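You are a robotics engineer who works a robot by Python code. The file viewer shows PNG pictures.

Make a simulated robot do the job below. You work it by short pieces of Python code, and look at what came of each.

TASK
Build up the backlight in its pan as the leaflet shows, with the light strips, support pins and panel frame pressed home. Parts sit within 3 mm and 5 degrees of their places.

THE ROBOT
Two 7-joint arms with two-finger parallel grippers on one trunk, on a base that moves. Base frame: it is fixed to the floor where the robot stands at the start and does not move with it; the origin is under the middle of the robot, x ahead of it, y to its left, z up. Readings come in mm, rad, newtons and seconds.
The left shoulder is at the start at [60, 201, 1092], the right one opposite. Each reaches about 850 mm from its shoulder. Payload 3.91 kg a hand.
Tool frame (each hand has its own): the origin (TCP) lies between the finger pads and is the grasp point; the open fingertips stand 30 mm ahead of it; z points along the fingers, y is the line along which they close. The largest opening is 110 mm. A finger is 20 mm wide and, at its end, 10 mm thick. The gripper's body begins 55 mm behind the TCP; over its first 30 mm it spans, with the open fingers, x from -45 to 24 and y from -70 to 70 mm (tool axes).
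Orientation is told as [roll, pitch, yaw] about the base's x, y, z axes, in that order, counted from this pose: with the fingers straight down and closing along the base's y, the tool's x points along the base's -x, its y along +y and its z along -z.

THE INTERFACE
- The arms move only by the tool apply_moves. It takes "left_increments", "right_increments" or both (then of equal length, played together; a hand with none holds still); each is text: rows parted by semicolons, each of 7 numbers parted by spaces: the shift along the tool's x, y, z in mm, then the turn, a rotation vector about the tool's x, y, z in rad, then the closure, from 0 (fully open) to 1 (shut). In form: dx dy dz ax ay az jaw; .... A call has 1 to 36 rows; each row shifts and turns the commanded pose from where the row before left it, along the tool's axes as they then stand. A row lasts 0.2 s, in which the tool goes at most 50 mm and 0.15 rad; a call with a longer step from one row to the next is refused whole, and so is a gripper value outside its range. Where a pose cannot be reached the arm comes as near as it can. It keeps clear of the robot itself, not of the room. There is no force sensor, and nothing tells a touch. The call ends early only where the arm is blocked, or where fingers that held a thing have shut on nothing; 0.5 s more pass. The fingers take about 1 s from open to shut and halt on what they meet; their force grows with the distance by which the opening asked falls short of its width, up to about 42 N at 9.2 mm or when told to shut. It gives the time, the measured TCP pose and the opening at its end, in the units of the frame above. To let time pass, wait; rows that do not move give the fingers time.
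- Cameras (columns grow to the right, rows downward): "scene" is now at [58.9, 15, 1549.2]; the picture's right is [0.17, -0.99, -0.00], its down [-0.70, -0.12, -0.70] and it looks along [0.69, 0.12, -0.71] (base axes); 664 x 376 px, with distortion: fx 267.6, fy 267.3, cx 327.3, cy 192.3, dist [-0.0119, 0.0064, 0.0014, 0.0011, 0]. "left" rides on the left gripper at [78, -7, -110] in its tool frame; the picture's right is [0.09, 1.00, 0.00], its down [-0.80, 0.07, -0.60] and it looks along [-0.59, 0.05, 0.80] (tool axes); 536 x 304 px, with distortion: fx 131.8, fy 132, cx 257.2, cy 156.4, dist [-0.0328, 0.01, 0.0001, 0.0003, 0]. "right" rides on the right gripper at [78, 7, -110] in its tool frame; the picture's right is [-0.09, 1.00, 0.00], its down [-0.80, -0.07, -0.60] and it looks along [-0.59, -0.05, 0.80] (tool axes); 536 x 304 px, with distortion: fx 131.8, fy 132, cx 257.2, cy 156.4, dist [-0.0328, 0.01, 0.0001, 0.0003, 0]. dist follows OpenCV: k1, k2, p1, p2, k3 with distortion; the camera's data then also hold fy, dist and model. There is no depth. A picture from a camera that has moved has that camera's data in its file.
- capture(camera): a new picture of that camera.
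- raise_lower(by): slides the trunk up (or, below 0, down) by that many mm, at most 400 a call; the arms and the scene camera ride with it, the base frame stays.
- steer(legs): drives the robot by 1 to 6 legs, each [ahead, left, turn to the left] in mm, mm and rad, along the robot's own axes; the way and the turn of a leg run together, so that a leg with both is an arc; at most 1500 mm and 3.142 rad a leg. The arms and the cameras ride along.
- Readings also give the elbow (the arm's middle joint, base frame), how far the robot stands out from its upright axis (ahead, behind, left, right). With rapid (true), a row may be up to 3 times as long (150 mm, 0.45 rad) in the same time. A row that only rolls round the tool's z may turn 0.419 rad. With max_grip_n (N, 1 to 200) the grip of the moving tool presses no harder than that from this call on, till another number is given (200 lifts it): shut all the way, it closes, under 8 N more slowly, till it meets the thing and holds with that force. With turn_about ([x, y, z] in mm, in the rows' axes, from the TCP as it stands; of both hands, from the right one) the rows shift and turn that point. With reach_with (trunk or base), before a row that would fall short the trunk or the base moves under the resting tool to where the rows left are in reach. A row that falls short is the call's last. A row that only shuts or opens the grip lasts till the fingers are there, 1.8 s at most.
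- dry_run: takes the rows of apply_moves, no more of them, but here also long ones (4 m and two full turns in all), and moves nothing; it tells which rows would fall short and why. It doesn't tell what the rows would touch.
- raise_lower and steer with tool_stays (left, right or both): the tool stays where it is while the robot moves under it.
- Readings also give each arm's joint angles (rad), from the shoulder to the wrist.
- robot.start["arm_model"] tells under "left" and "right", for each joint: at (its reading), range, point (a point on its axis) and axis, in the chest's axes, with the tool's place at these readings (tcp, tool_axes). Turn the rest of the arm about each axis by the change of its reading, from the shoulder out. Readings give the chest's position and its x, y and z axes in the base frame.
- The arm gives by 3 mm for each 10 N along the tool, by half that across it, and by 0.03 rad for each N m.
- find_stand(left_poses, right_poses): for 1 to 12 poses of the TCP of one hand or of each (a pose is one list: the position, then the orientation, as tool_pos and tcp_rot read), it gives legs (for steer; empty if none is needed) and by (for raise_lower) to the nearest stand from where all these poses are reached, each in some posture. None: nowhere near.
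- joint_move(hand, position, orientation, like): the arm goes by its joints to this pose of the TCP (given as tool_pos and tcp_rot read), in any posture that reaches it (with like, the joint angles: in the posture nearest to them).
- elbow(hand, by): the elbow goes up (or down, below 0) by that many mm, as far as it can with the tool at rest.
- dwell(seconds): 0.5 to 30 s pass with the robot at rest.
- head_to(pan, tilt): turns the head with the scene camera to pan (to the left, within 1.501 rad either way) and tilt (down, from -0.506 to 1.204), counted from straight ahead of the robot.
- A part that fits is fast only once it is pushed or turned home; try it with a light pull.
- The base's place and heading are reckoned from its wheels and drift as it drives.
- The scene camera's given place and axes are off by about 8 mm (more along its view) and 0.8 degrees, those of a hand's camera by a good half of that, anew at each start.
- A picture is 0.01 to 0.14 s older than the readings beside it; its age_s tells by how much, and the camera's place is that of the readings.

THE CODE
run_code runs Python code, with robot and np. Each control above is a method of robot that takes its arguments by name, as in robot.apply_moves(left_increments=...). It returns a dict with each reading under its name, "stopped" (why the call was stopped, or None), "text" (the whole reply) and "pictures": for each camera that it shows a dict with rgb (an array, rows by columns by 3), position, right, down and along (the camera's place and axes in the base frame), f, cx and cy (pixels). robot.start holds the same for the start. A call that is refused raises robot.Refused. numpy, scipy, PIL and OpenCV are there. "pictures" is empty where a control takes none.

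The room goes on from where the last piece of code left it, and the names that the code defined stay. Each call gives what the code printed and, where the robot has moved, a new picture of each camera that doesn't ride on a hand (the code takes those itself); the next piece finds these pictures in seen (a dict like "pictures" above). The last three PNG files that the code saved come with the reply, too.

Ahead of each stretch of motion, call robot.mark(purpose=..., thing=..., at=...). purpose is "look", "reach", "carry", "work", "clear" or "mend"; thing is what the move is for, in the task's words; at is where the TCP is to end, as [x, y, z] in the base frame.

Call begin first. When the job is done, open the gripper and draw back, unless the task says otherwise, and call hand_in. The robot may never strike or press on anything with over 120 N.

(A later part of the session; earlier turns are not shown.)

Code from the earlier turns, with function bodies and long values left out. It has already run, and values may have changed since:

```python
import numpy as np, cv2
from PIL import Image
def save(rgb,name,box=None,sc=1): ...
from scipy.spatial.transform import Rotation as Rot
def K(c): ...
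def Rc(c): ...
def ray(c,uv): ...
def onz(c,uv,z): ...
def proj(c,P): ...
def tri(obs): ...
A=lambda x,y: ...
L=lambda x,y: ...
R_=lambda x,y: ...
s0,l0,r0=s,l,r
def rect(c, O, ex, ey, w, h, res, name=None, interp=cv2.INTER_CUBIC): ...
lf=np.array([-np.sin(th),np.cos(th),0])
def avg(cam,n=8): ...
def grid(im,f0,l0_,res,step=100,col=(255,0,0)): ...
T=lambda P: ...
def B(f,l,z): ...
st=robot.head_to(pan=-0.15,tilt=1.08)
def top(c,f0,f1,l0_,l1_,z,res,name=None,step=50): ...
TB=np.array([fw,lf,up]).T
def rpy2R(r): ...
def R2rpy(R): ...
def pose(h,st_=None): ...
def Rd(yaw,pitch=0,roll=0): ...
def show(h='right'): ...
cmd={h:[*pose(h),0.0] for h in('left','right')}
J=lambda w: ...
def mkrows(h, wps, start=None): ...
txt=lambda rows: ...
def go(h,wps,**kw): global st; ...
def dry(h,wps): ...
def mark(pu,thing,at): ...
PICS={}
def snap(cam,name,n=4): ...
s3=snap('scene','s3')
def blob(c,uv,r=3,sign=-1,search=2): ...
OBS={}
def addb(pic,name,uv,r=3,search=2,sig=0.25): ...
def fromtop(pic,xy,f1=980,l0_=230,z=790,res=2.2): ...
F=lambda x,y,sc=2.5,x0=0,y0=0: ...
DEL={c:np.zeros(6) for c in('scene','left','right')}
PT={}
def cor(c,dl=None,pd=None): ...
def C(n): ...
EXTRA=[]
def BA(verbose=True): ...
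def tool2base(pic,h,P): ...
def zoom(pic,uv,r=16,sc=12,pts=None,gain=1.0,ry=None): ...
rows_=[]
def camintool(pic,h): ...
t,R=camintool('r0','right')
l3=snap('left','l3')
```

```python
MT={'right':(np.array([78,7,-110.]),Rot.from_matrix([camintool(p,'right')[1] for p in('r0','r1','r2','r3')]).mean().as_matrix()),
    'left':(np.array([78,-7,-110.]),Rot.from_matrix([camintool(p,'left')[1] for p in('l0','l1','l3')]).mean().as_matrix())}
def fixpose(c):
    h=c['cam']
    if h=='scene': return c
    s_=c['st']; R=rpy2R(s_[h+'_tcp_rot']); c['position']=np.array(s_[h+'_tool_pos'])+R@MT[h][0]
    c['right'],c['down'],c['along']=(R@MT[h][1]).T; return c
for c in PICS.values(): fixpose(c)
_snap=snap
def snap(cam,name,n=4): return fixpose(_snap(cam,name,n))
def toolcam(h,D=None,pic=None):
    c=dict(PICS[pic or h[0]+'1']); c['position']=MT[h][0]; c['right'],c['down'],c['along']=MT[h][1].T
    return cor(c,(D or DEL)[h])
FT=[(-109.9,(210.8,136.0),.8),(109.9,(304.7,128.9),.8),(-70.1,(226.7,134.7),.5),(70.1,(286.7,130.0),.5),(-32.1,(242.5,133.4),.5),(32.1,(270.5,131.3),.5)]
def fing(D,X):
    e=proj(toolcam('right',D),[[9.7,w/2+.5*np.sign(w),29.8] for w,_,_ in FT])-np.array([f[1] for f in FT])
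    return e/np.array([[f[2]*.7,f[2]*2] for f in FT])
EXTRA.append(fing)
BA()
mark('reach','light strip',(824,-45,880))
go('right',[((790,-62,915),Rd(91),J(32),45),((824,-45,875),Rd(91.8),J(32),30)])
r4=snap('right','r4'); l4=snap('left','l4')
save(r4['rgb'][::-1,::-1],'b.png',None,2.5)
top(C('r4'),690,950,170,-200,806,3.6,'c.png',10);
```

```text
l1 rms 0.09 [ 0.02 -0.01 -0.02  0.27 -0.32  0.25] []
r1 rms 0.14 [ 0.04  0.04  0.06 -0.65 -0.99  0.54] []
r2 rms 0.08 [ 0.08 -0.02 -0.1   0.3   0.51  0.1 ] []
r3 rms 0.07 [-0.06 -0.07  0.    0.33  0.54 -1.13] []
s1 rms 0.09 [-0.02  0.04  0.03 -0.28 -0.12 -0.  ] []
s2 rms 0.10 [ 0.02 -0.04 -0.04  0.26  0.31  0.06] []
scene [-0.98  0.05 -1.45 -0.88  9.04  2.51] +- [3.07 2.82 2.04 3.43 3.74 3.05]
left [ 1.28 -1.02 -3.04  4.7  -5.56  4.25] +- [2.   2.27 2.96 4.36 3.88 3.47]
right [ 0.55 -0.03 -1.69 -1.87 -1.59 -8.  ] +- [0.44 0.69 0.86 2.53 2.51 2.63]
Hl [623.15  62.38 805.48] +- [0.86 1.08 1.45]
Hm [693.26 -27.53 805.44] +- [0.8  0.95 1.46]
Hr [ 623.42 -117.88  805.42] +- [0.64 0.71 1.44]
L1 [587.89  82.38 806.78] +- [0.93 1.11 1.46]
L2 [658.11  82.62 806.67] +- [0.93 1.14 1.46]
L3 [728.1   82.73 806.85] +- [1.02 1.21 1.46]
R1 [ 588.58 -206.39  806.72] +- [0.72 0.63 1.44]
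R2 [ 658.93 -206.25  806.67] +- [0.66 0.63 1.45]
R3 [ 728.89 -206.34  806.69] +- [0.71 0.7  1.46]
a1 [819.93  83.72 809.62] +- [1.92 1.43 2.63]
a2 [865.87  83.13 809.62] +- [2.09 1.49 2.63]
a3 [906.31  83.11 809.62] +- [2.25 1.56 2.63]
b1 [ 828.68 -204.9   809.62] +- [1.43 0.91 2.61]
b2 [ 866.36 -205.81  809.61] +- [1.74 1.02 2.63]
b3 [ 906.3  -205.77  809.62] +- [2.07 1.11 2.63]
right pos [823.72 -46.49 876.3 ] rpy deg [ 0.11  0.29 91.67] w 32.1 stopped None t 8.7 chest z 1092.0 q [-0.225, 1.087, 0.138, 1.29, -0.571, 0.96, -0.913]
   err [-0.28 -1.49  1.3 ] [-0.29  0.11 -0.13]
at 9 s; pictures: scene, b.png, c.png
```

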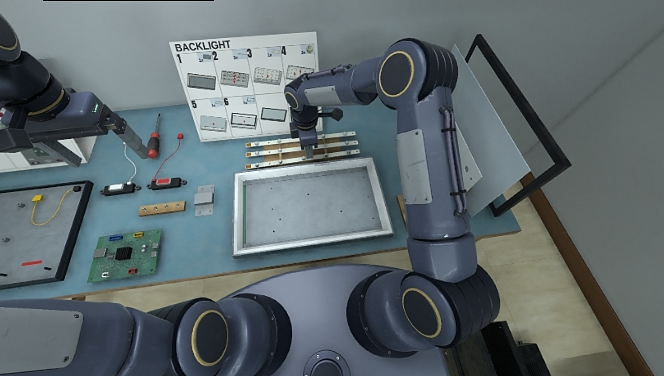

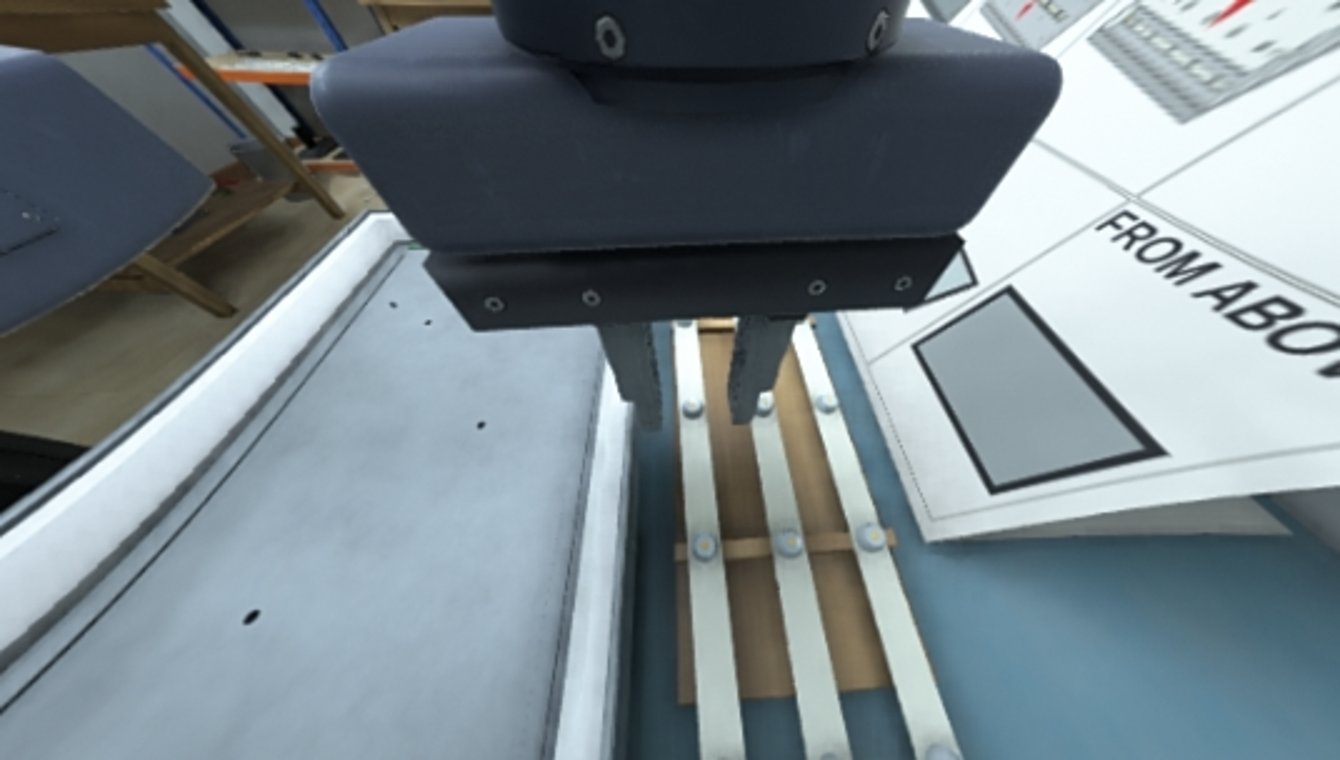

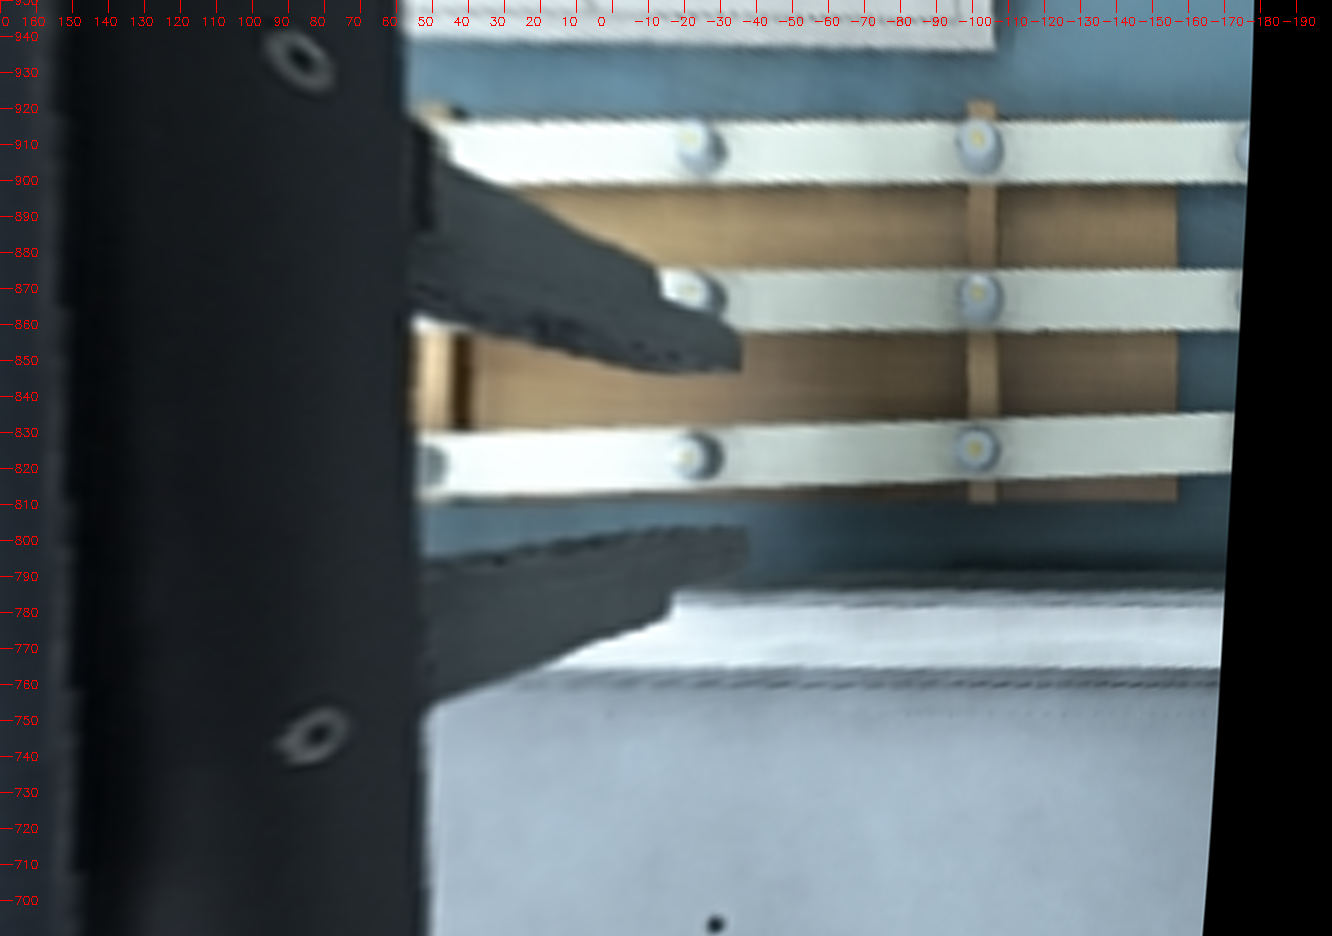

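```python
for k,v in {'L1':(393,304),'Hl':(427,322),'Hm':(481,425),'Hr':(251,616)}.items(): addb('r4',k,F(*v),r=7 if k=='Hr' else 4,search=1)
def addy(pic,name,uv,r=4,sig=.35):
    c=dict(PICS[pic]); rgb=c['rgb']; y=np.clip(128+2*((rgb[...,0]+rgb[...,1])/2-rgb[...,2]),0,255); c['rgb']=np.dstack([y]*3)
    b=blob(c,uv,r=r,sign=1,search=1); OBS[pic,name]=(b[0],sig); print(pic,name,b[0]-uv,b[1])
for k,v in {'d1':(705,546),'d2':(792,541),'d3':(875,535),'c1':(692,405),'c3':(828,401)}.items(): addy('r4',k,F(*v),3)
ims=[zoom('r3',F(*v),10,12) for v in[(834,484),(885,480),(935,475),(804,398),(895,394)]]
ims2=[zoom('r4',OBS['r4',k][0],10,12,[OBS['r4',k][0]]) for k in('d1','d2','d3','c1','c3')]
Image.fromarray(np.vstack([np.hstack(ims),np.hstack(ims2)])).save('a.png')
BA()
def prof(c,P0,d,n,L,Wd,ch=None):
    # profile along d (length L, centred at P0), averaged over width Wd along n ; table frame
    d=np.array(d,float);n=np.array(n,float);P0=np.array(P0,float)
    im=rect(c,TB@(P0-d*L/2-n*Wd/2),TB@d,TB@n,L,Wd,10,interp=cv2.INTER_LINEAR)
    p=im.mean(0); p=p.mean(1) if ch is None else p@np.array(ch)
    return np.arange(len(p))/10-L/2,p
def edge(c,P0,d,n,L,Wd,sign,ch=None):
    x,p=prof(c,P0,d,n,L,Wd,ch); g=sign*np.gradient(cv2.GaussianBlur(p[None].astype(float),(0,0),2)[0])
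    k=np.argmax(g); a=b=k
    while a>0 and g[a]>.3*g[k]: a-=1
    while b<len(g)-1 and g[b]>.3*g[k]: b+=1
    w=g[a:b+1]-.3*g[k]; w=np.clip(w,0,None); return (x[a:b+1]*w).sum()/w.sum()
for f_,sl in((824.4,-.03),(866.3,0),(906.3,0)):
  for ll in(-65,-140):
    f=f_+sl*(ll+65)
    for p in('s2','r2','r3','r4'):
        e0=edge(C(p),(f-8,ll,809),(1,0,0),(sl,1,0),12,30,1,[0,0,1])+f-8; e1=edge(C(p),(f+8,ll,809),(1,0,0),(sl,1,0),12,30,-1,[0,0,1])+f+8
        cp=TB.T@C(p)['position']
        print(f_,ll,p,'near %.2f far %.2f mid %.2f w %.2f  tan %.2f'%(e0,e1,(e0+e1)/2,e1-e0,(f-cp[0])/(cp[2]-809)))
```

```text
r4 d1 [0.17 0.39] 85.0
r4 d2 [ 0.14 -0.1 ] 70.625
r4 d3 [ 0.11 -0.09] 97.875
r4 c1 [-0.08  0.57] 35.625
r4 c3 [-0.55  1.05] 56.0
l1 rms 0.09 [-0.   -0.01 -0.01  0.25 -0.35  0.29] []
r1 rms 0.15 [ 0.07  0.04  0.06 -0.62 -0.8   0.76] []
r2 rms 0.08 [ 0.1  -0.02 -0.1   0.32  0.63  0.18] []
r3 rms 0.07 [-0.02 -0.15 -0.21  0.92  0.82 -1.04] []
r4 rms 0.06 [-0.04  0.07  0.21 -0.56 -0.54 -0.32] []
s1 rms 0.09 [ 0.01  0.06  0.03 -0.5   0.19 -0.05] []
s2 rms 0.10 [-0.01 -0.06 -0.03  0.48  0.    0.12] []
scene [-0.25 -0.28 -0.37 -0.93  9.22  3.46] +- [3.   2.72 1.88 3.35 3.68 2.84]
left [-0.01 -0.82 -2.76  4.3  -6.18  4.94] +- [1.71 2.22 2.93 4.31 3.81 3.35]
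right [ 0.74 -0.02 -1.76 -1.73 -2.75 -7.58] +- [0.4  0.64 0.85 2.04 2.16 2.39]
Hl [623.52  61.55 806.3 ] +- [0.71 0.83 1.18]
Hm [693.49 -28.38 806.21] +- [0.56 0.71 1.17]
Hr [ 623.48 -118.38  806.28] +- [0.59 0.6  1.15]
L1 [588.29  81.54 807.66] +- [0.77 0.89 1.22]
L2 [658.39  81.7  807.52] +- [0.78 0.9  1.23]
L3 [728.24  81.74 807.71] +- [0.85 0.95 1.23]
R1 [ 588.71 -206.59  807.59] +- [0.67 0.61 1.2 ]
R2 [ 658.89 -206.52  807.54] +- [0.6  0.59 1.21]
R3 [ 728.68 -206.67  807.56] +- [0.62 0.63 1.22]
a1 [819.76  82.63 810.64] +- [1.79 1.19 2.48]
a2 [865.59  82.   810.64] +- [1.94 1.24 2.48]
a3 [905.94  81.94 810.64] +- [2.08 1.3  2.48]
b1 [ 828.15 -205.3   810.64] +- [1.31 0.79 2.46]
b2 [ 865.71 -206.24  810.63] +- [1.6  0.89 2.48]
b3 [ 905.55 -206.24  810.64] +- [1.91 0.96 2.48]
824.4 -65 s2 near 816.84 far 833.96 mid 825.40 w 17.12  tan 0.72
824.4 -65 r2 near 815.82 far 833.80 mid 824.81 w 17.97  tan 0.49
824.4 -65 r3 near 816.70 far 833.75 mid 825.22 w 17.05  tan 0.44
824.4 -65 r4 near 815.84 far 832.34 mid 824.09 w 16.50  tan 0.03
824.4 -140 s2 near 819.64 far 836.32 mid 827.98 w 16.69  tan 0.72
824.4 -140 r2 near 818.08 far 835.79 mid 826.93 w 17.71  tan 0.49
824.4 -140 r3 near 819.02 far 835.53 mid 827.27 w 16.51  tan 0.45
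824.4 -140 r4 near 818.15 far 834.48 mid 826.31 w 16.33  tan 0.05
866.3 -65 s2 near 858.31 far 875.22 mid 866.76 w 16.91  tan 0.77
866.3 -65 r2 near 857.57 far 875.56 mid 866.56 w 17.99  tan 0.60
866.3 -65 r3 near 858.45 far 875.56 mid 867.01 w 17.11  tan 0.60
866.3 -65 r4 near 857.92 far 874.35 mid 866.14 w 16.44  tan 0.27
866.3 -140 s2 near 859.01 far 876.06 mid 867.53 w 17.05  tan 0.77
866.3 -140 r2 near 857.99 far 875.48 mid 866.73 w 17.49  tan 0.60
866.3 -140 r3 near 858.49 far 875.29 mid 866.89 w 16.80  tan 0.60
866.3 -140 r4 near 857.90 far 874.35 mid 866.13 w 16.45  tan 0.27
906.3 -65 s2 near 898.45 far 915.09 mid 906.77 w 16.64  tan 0.83
906.3 -65 r2 near 898.49 far 915.96 mid 907.22 w 17.47  tan 0.70
906.3 -65 r3 near 898.64 far 915.87 mid 907.26 w 17.24  tan 0.76
906.3 -65 r4 near 898.30 far 914.77 mid 906.54 w 16.47  tan 0.49
906.3 -140 s2 near 899.30 far 915.93 mid 907.61 w 16.63  tan 0.83
906.3 -140 r2 near 898.11 far 915.33 mid 906.72 w 17.22  tan 0.70
906.3 -140 r3 near 898.68 far 915.57 mid 907.13 w 16.89  tan 0.76
906.3 -140 r4 near 898.22 far 914.76 mid 906.49 w 16.54  tan 0.49
at 9 s; pictures: a.png
```

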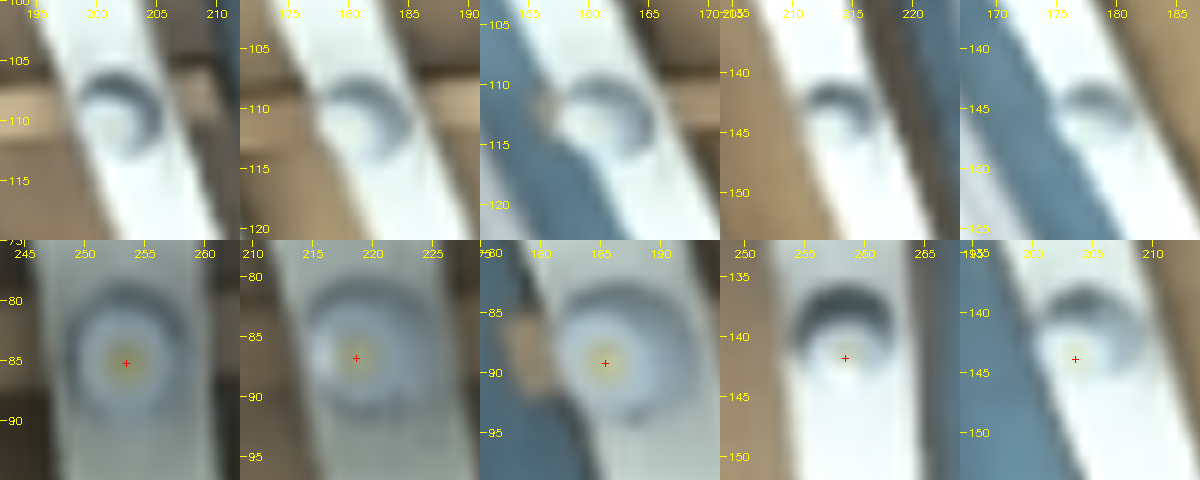

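```python
for k in('c1','d1','c3','d2','d3'): print(k,TB.T@onz(C('r4'),OBS['r4',k][0],817.5))
cmd['right'][0]=cmd['right'][0]+np.array([0,-1.2,1.2])
c1=TB.T@onz(C('r4'),OBS['r4','c1'][0],817.5); d1=TB.T@onz(C('r4'),OBS['r4','d1'][0],817.5)
tg=np.array([822.9,c1[1],843.0])
mark('reach','light strip',tg)
go('right',[(tg+[0,0,14],None,None,25),(tg,None,None,10)])
r5=snap('right','r5'); l5=snap('left','l5')
save(r5['rgb'][::-1,::-1],'b.png',(180,110,380,304),5)
top(C('r5'),760,930,70,-150,811.5,6,'c.png',10);
```

```text
c1 [823.17 -26.54 817.5 ]
d1 [ 825.16 -101.99  817.5 ]
c3 [906.29 -27.35 817.5 ]
d2 [ 865.9 -102.8  817.5]
d3 [ 906.05 -102.8   817.5 ]
right pos [823.5  -25.08 843.  ] rpy deg [ 0.11  0.17 91.67] w 32.1 stopped None t 9.9 chest z 1092.0 q [-0.246, 1.176, 0.126, 1.251, -0.583, 0.916, -0.88]
   err [0.6  1.46 0.  ] [-0.18  0.11 -0.13]
at 10 s; pictures: scene, b.png, c.png
```

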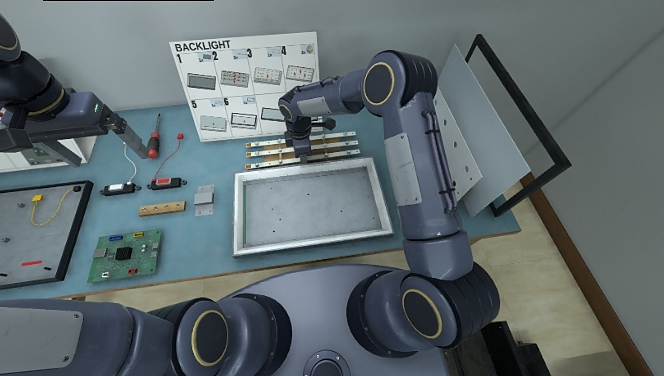

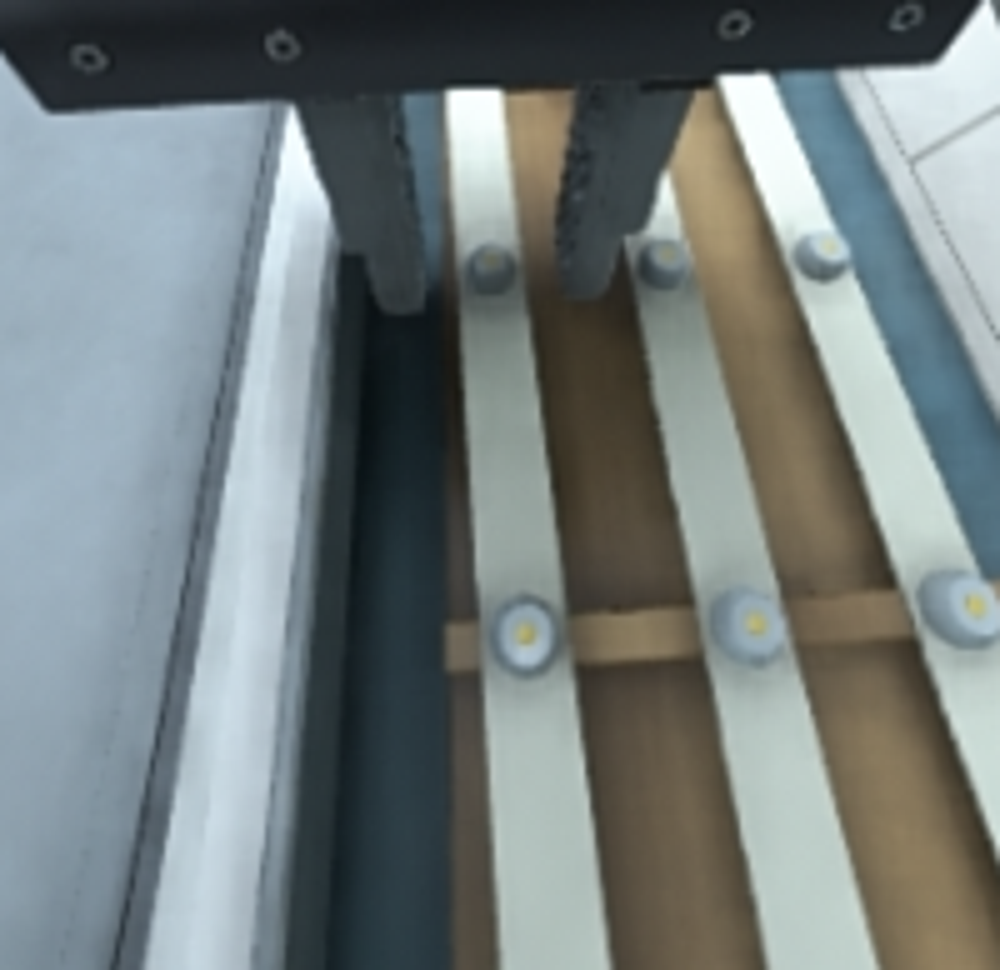

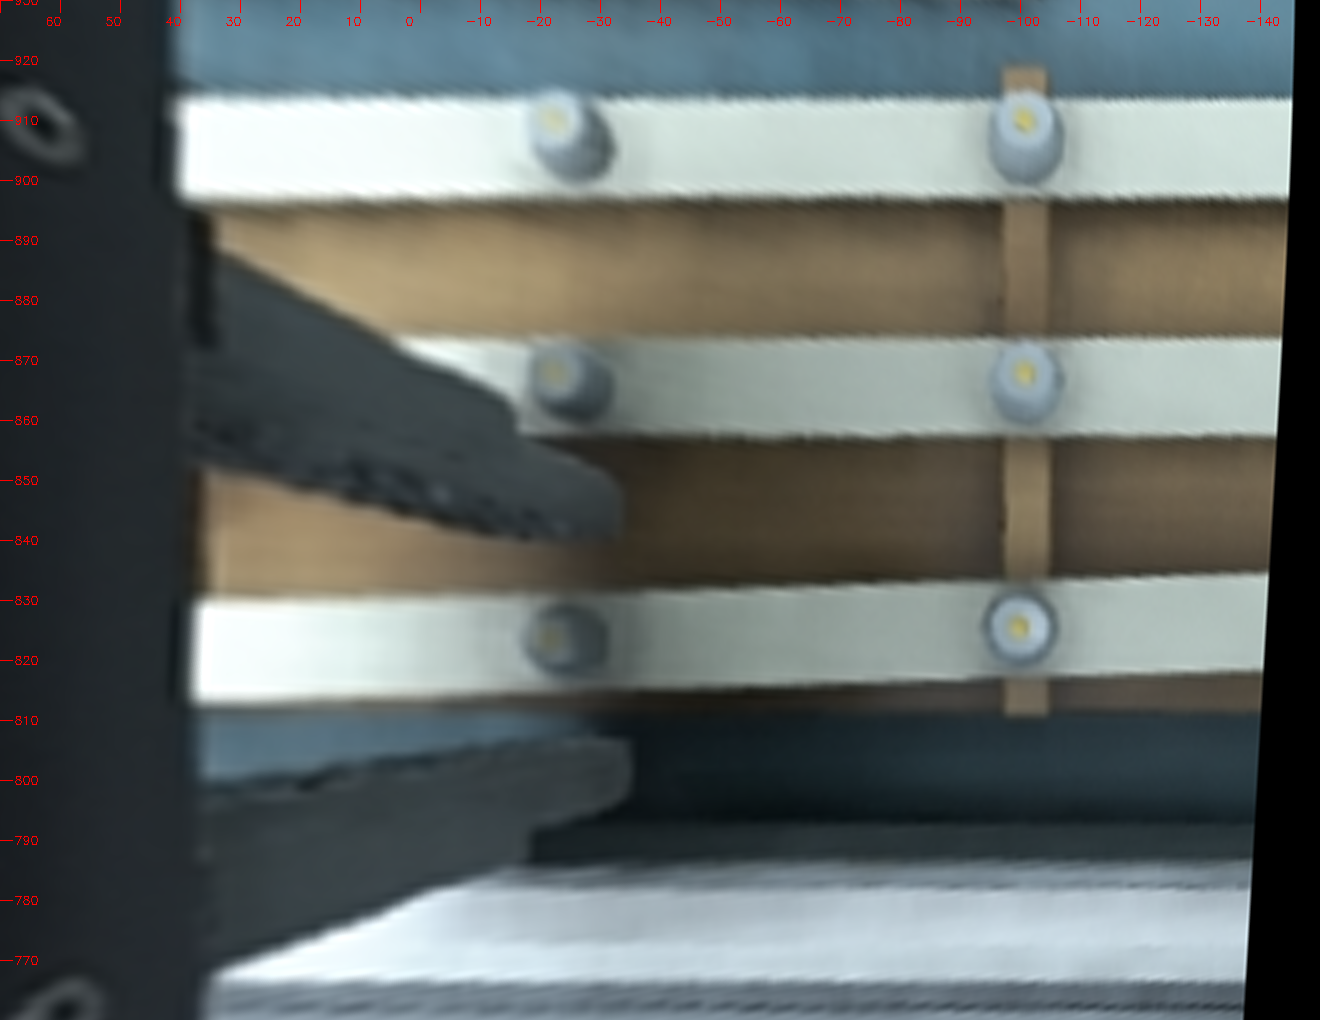

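```python
tg=np.array([823.0,-26.5,839.6])
mark('reach','light strip',tg)
go('right',[(tg,None,None,10),(tg,None,1.0,10)],max_grip_n=30)
r6=snap('right','r6')
save(r6['rgb'][::-1,::-1],'b.png',(180,110,380,304),5)
top(C('r6'),760,930,70,-150,811.5,6,'c.png',10);
```

```text
right pos [823.16 -26.17 840.  ] rpy deg [ 0.17  0.29 91.67] w 14.6 stopped None t 11.2 chest z 1092.0 q [-0.244, 1.185, 0.124, 1.243, -0.583, 0.916, -0.883]
   err [0.16 0.33 0.4 ] [-0.29  0.16 -0.13]
at 11 s; pictures: scene, b.png, c.png
```

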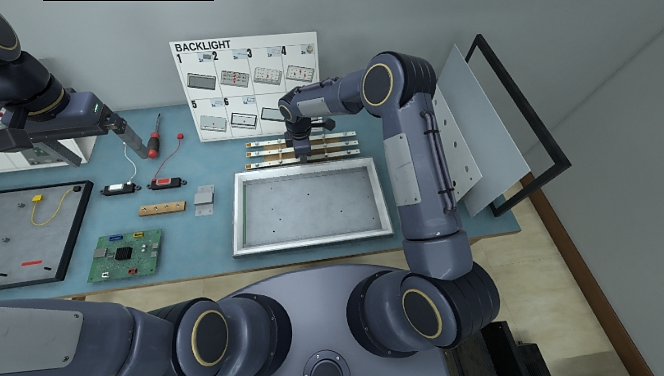

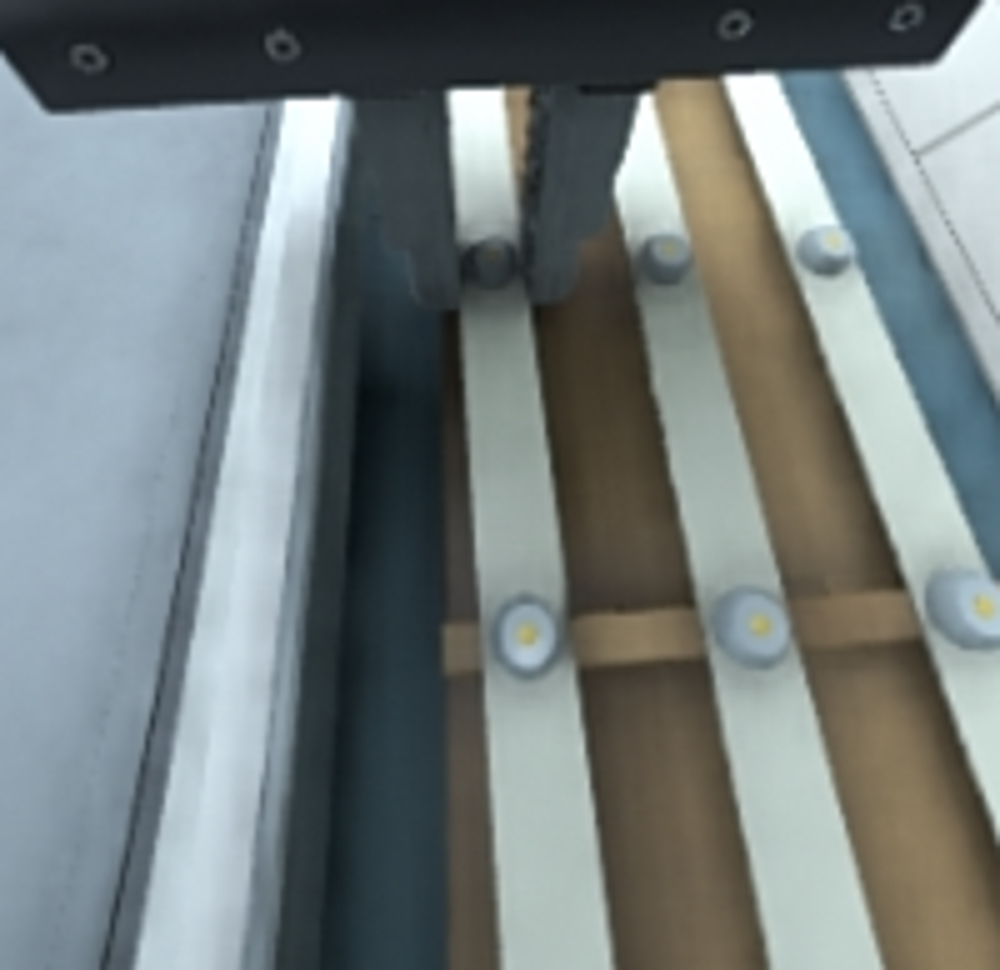

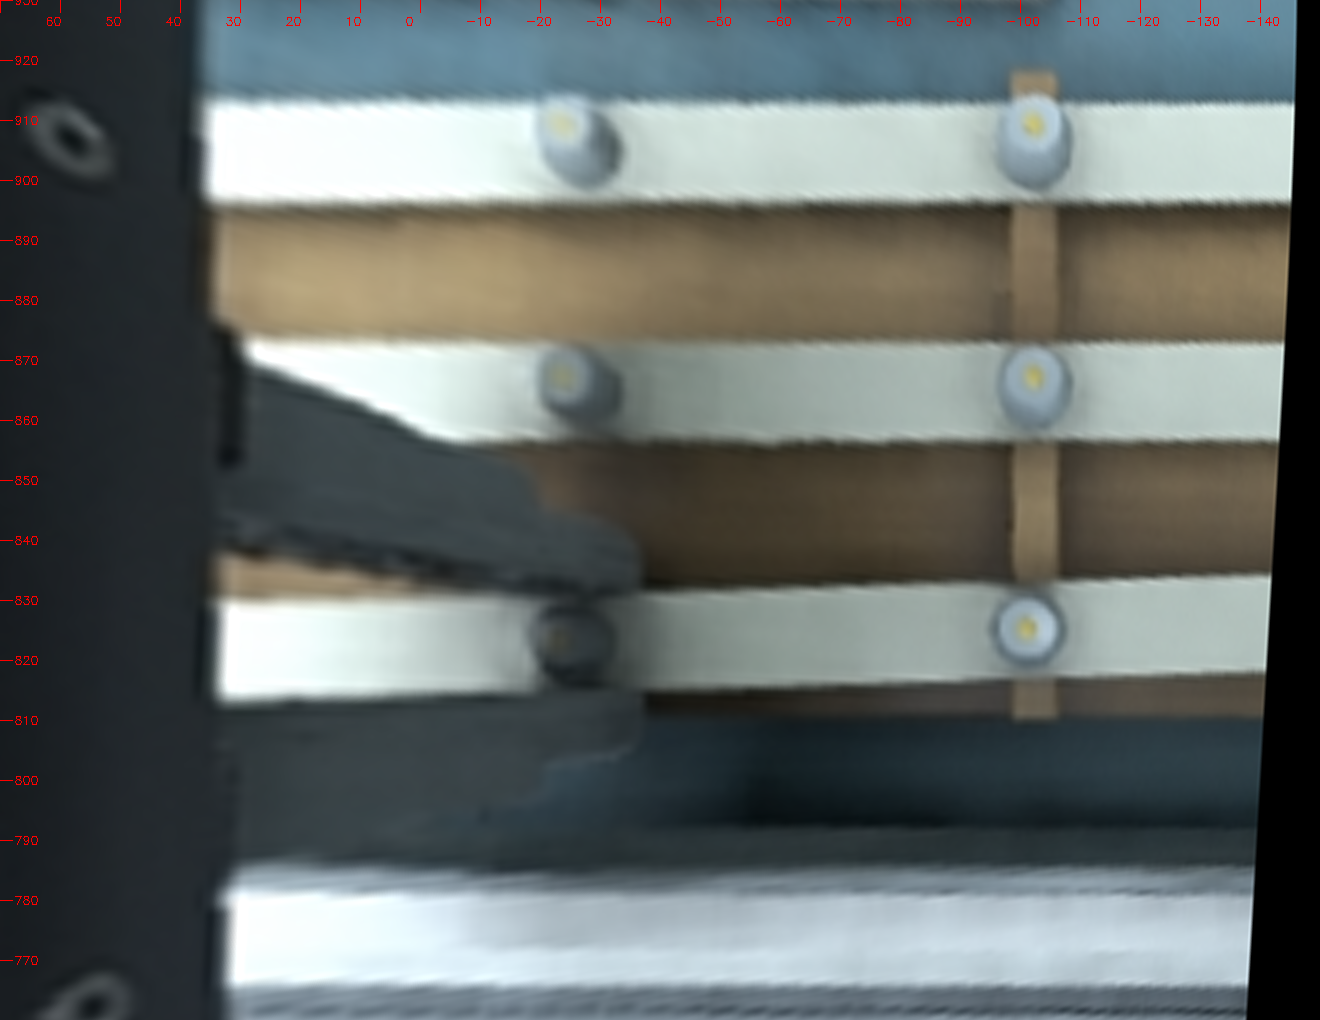

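```python
tg=np.array([588.5,-28.4,848])
mark('carry','light strip',tg-[0,0,12])
go('right',[((823,-26.5,850),None,None,11),((818,-26.6,875),None,None,30),((790,-27,888),Rd(91.5),None,40),((630,-28.4,888),Rd(90.2),None,42),((598,-28.4,878),None,None,40),((588.5,-28.4,860),None,None,25),(tg,None,None,13)])
r7=snap('right','r7'); l7=snap('left','l7'); s7=snap('scene','s7')
save(r7['rgb'][::-1,::-1],'b.png',None,2.5)
top(C('r7'),540,760,110,-150,806.3,5,'c.png',10);
save(l7['rgb'][::-1,::-1],'a.png',(300,150,536,304),5)
```

```text
right pos [589.18 -28.79 850.5 ] rpy deg [ 0.06  0.06 90.01] w 14.6 stopped None t 13.6 chest z 1092.0 q [-0.593, 0.899, -0.033, 2.112, -0.709, 0.417, -0.298]
   err [ 0.68 -0.39  2.5 ] [-0.06  0.06 -0.19]
at 14 s; pictures: scene, b.png, c.png, a.png
```

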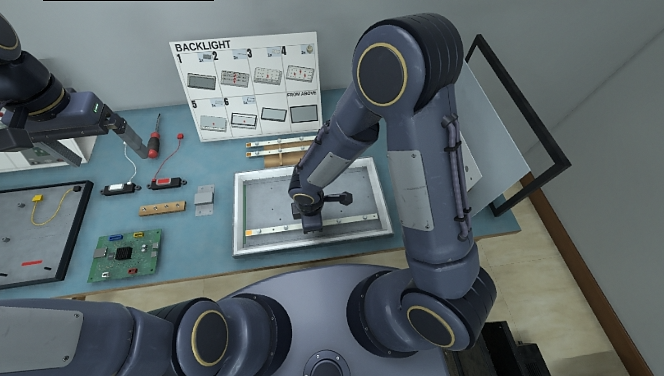

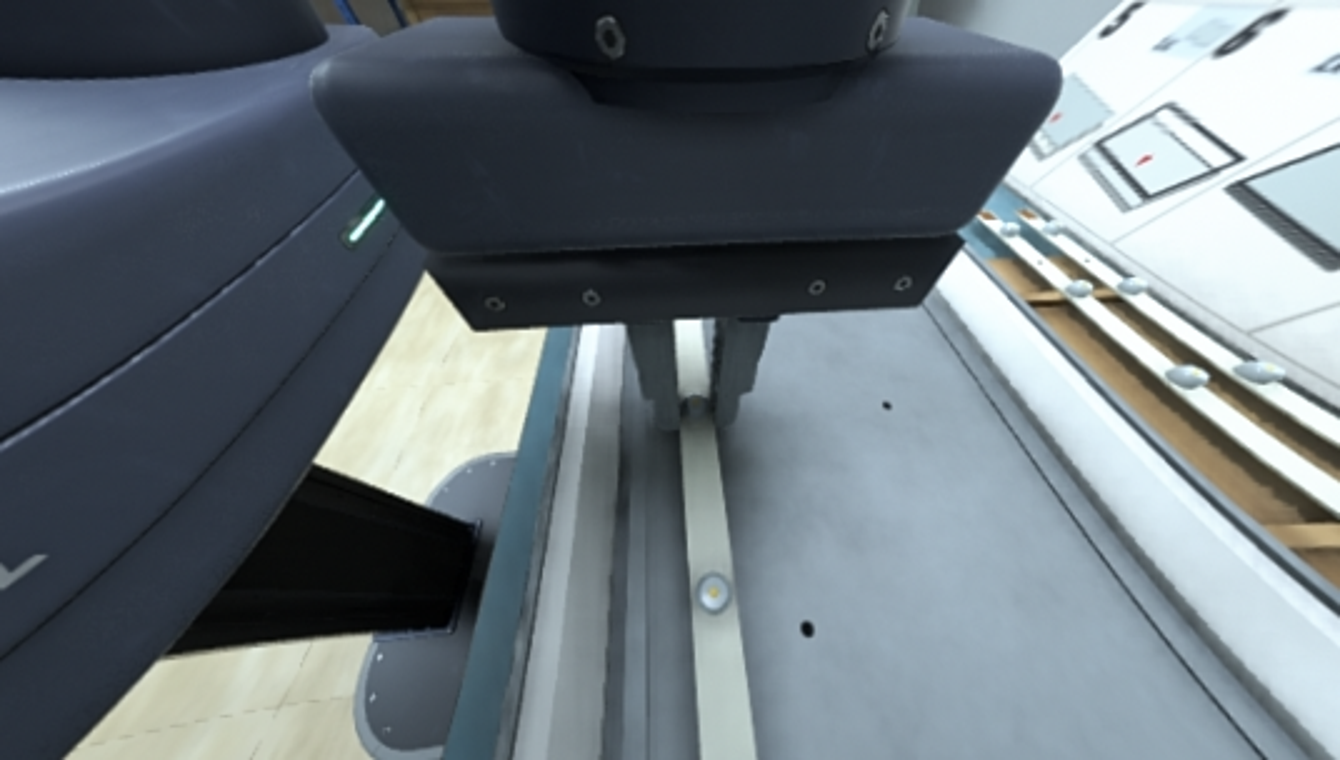

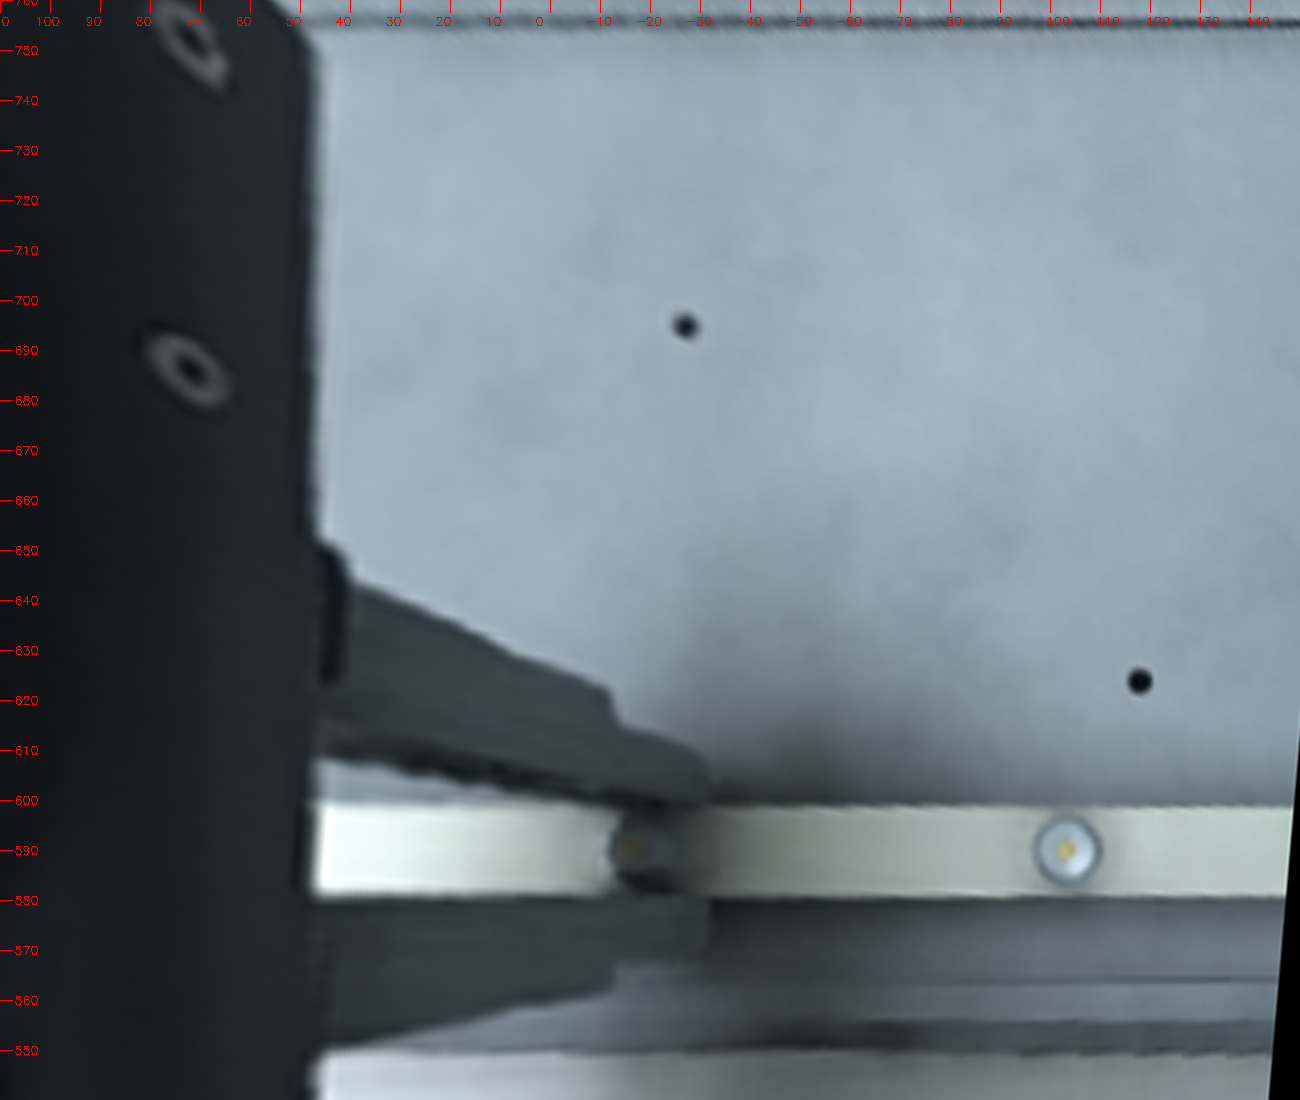

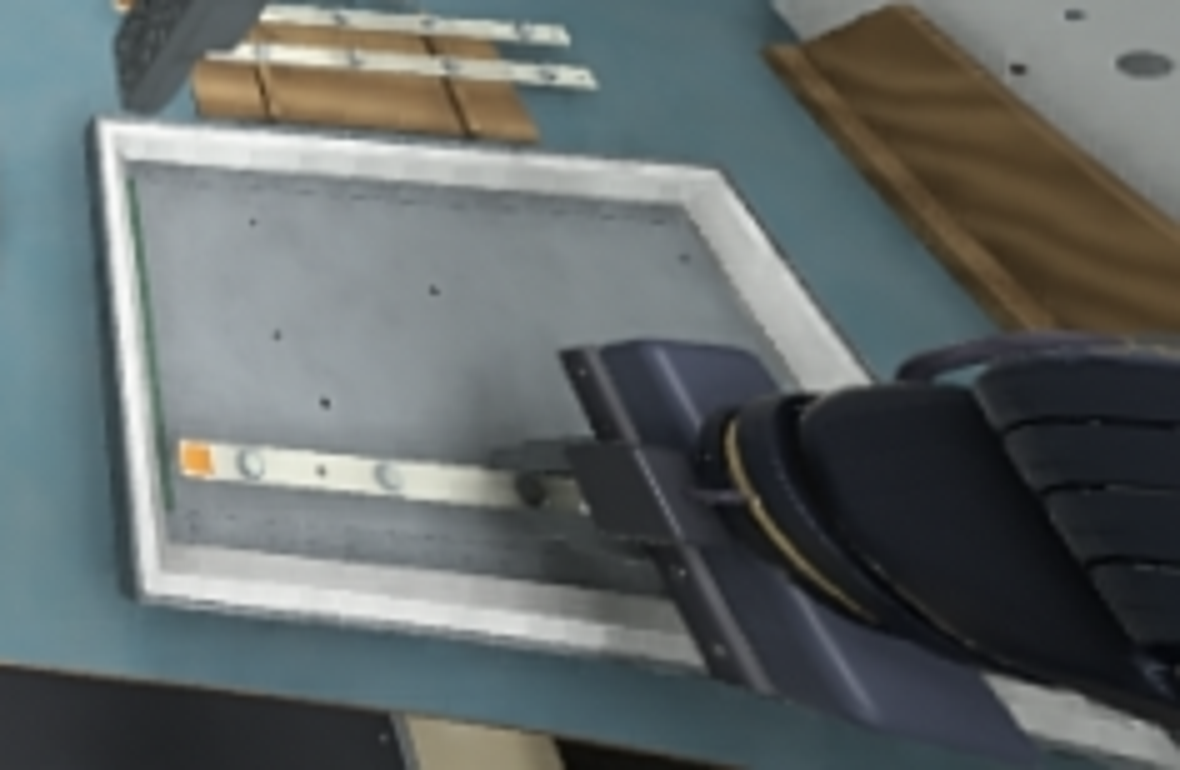

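```python
def line(c,P0,d,n,ts,L,Wd,sign,ch=None):
    P0=np.array(P0,float); n=np.array(n,float)
    e=np.array([edge(c,P0+t*n,d,n,L,Wd,sign,ch) for t in ts]); k=np.polyfit(ts,e,1); return k,np.abs(e-np.polyval(k,ts)).max()
def dline(c,P0,ts,L=6,Wd=20):
    e=[]
    for t in ts:
        x,p=prof(c,np.array(P0,float)+[0,t,0],(1,0,0),(0,1,0),L,Wd); p=p-np.linspace(p[0],p[-1],len(p)); w=np.clip(-p-.3*(-p).max(),0,None); e.append((x*w).sum()/w.sum())
    k=np.polyfit(ts,e,1); return k,np.abs(e-np.polyval(k,ts)).max()
def hole(pic,k,r=6,z=806.3,c=None):
    c=c or C(pic); b=blob(c,proj(c,TB@PT[k])[0],r=r,search=3); return b[0],TB.T@onz(c,b[0],z)
def stripcheck(pic,f):
    c=C(pic); p,R=pose('right',PICS[pic]['st']); z=p[2]-30+1.7
    ts=np.array([-135,-120,-85,-70,-55,5,20,30])
    k0,e0=line(c,(f-8,0,z),(1,0,0),(0,1,0),ts,7,10,1,[1,1,-1.5]); k1,e1=line(c,(f+8,0,z),(1,0,0),(0,1,0),ts,7,10,-1,[1,1,-1.5])
    k=(k0+k1)/2; print('strip fw at -28: %.2f at -118: %.2f yaw %.2f  width %.2f res %.2f %.2f'%(f+np.polyval(k,-28),f+np.polyval(k,-118),90-np.degrees(k[0]),16+np.polyval(k1-k0,-90),e0,e1))
    addy(pic,'tmp',proj(c,B(f,p[1]-75,z+6))[0],3); print('lens d',TB.T@onz(c,OBS.pop((pic,'tmp'))[0],z+6))
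stripcheck('r7',588.5)
for k in('Hr','Hm'): uv,P=hole('r7',k); OBS['r7',k]=(uv,.2); print(k,P)
for ff in(564,755.5):
    k,e=dline(C('r7'),(ff,0,806.3),np.arange(-135,-30 if ff<600 else 40,15)); print('floor line',ff+k[1],90-np.degrees(k[0]),e)
for k in('d1','d2','d3','c3'):
    addy('r5',k,proj(C('r5'),onz(C('r4'),OBS['r4',k][0],817.5)+lf*1.4)[0],4)
    if k!='d1': addy('r6',k,proj(C('r6'),onz(C('r4'),OBS['r4',k][0],817.5))[0],4)
BA()
stripcheck('r7',588.5)
```

```text
strip fw at -28: 589.06 at -118: 588.85 yaw 89.87  width 16.05 res 0.15 0.20
r7 tmp [-0.48 -0.11] 114.75
lens d [ 588.9  -103.91  828.2 ]
Hr [ 623.75 -117.93  806.3 ]
Hm [694.71 -27.16 806.3 ]
floor line 564.6269476349194 89.72948104281802 0.31930543699618985
floor line 755.6075434018992 89.87263090889354 0.04871603974637189
r5 d1 [-0.05  0.81] 156.25
r5 d2 [0.15 0.64] 155.25
r6 d2 [0.92 0.48] 157.875
r5 d3 [0.06 0.71] 158.5
r6 d3 [0.88 0.52] 162.625
r5 c3 [0.2  0.18] 76.75
r6 c3 [0.79 0.14] 85.875
l1 rms 0.10 [ 0.   -0.01 -0.02  0.24 -0.36  0.31] []
r1 rms 0.15 [ 0.06  0.    0.07 -0.44 -1.14  0.51] []
r2 rms 0.08 [ 0.09  0.04 -0.07 -0.06  0.57  0.18] []
r3 rms 0.07 [-0.03  0.02 -0.26  0.42  0.72 -1.06] []
r4 rms 0.07 [-0.06  0.33  0.14 -0.92 -0.38 -0.54] []
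r5 rms 0.10 [ 0.15 -0.63 -0.23  1.17  0.06  0.65] []
r6 rms 0.09 [-0.11  0.29  0.2  -0.63 -0.03 -0.29] []
r7 rms 0.07 [ 0.03 -0.22  0.1   0.57  0.37  0.19] []
s1 rms 0.09 [ 0.02  0.05  0.05 -0.38  0.36  0.01] []
s2 rms 0.11 [-0.02 -0.05 -0.05  0.34 -0.17  0.09] []
scene [-0.08 -1.25 -0.37 -1.81  8.93  4.5 ] +- [2.94 2.65 1.69 3.29 3.62 2.57]
left [ 0.18 -0.45 -2.96  4.08 -6.59  5.45] +- [1.57 2.18 2.91 4.27 3.75 3.22]
right [ 0.56  0.   -1.7  -1.42 -1.87 -6.11] +- [0.36 0.62 0.83 1.91 1.84 1.95]
Hl [623.58  61.8  806.83] +- [0.54 0.73 1.05]
Hm [693.63 -28.11 806.83] +- [0.42 0.62 1.02]
Hr [ 623.39 -118.07  806.79] +- [0.4  0.53 1.02]
L1 [588.38  81.83 808.24] +- [0.59 0.77 1.09]
L2 [658.47  81.93 808.07] +- [0.63 0.81 1.11]
L3 [728.29  81.91 808.26] +- [0.73 0.88 1.12]
R1 [ 588.62 -206.24  808.13] +- [0.55 0.55 1.08]
R2 [ 658.75 -206.21  808.07] +- [0.52 0.56 1.1 ]
R3 [ 728.45 -206.4   808.09] +- [0.55 0.61 1.11]
a1 [819.78  82.71 811.1 ] +- [1.72 1.12 2.42]
a2 [865.56  82.04 811.1 ] +- [1.87 1.17 2.42]
a3 [905.87  81.96 811.11] +- [2.01 1.23 2.42]
b1 [ 827.73 -205.08  811.11] +- [1.26 0.77 2.4 ]
b2 [ 865.2  -206.03  811.1 ] +- [1.54 0.85 2.42]
b3 [ 904.91 -206.04  811.1 ] +- [1.84 0.92 2.42]
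c3 [909.7  -23.16 811.  ] +- [3.79 3.63 6.27]
d1 [ 825.41 -100.56  808.76] +- [0.51 0.75 5.91]
d2 [ 867.64 -101.75  811.08] +- [1.55 0.68 4.71]
d3 [ 908.72 -101.81  812.57] +- [2.3  0.7  3.87]
strip fw at -28: 588.95 at -118: 588.69 yaw 89.84  width 16.02 res 0.15 0.23
r7 tmp [-0.34 -0.39] 114.75
lens d [ 588.75 -104.09  828.2 ]
at 14 s; pictures: none, as the robot has not moved
```

```python
tg=np.array([588.0,-27.6,836.0])
go('right',[(tg+[0,0,5],Rd(90.3),None,8),(tg,None,None,3)])
r8=snap('right','r8'); l8=snap('left','l8'); s8=snap('scene','s8')
stripcheck('r8',588.5)
for k in('Hr','Hm'): uv,P=hole('r8',k); OBS['r8',k]=(uv,.2); print(k,P)
print('left hole',blob(l8,OBS['l1','L1'][0],r=2)[0]-blob(l4,OBS['l1','L1'][0])[0])
for k in('L1','R1'): print(k,blob(s8,OBS['s2',k][0],r=2,search=1)[0]-OBS['s2',k][0])
top(C('r8'),540,680,60,-150,807,6,'c.png',10);
save(l8['rgb'][::-1,::-1],'a.png',(315,200,455,290),8)
```

```text
right pos [589.07 -25.77 838.5 ] rpy deg [-0.06  0.06 90.01] w 14.6 stopped None t 14.5 chest z 1091.8 q [-0.606, 0.935, -0.052, 2.103, -0.721, 0.386, -0.281]
   err [1.07 1.83 2.5 ] [-0.06 -0.06 -0.29]
strip fw at -28: 589.03 at -118: 588.76 yaw 89.83  width 15.95 res 0.18 0.11
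r8 tmp [-0.38 -0.08] 113.125
lens d [ 588.82 -100.85  816.2 ]
Hr [ 623.39 -116.29  806.3 ]
Hm [693.49 -26.64 806.3 ]
left hole [-0.4  -0.24]
L1 [-0.09 -0.27]
R1 [ 0.19 -0.6 ]
at 14 s; pictures: scene, c.png, a.png
```

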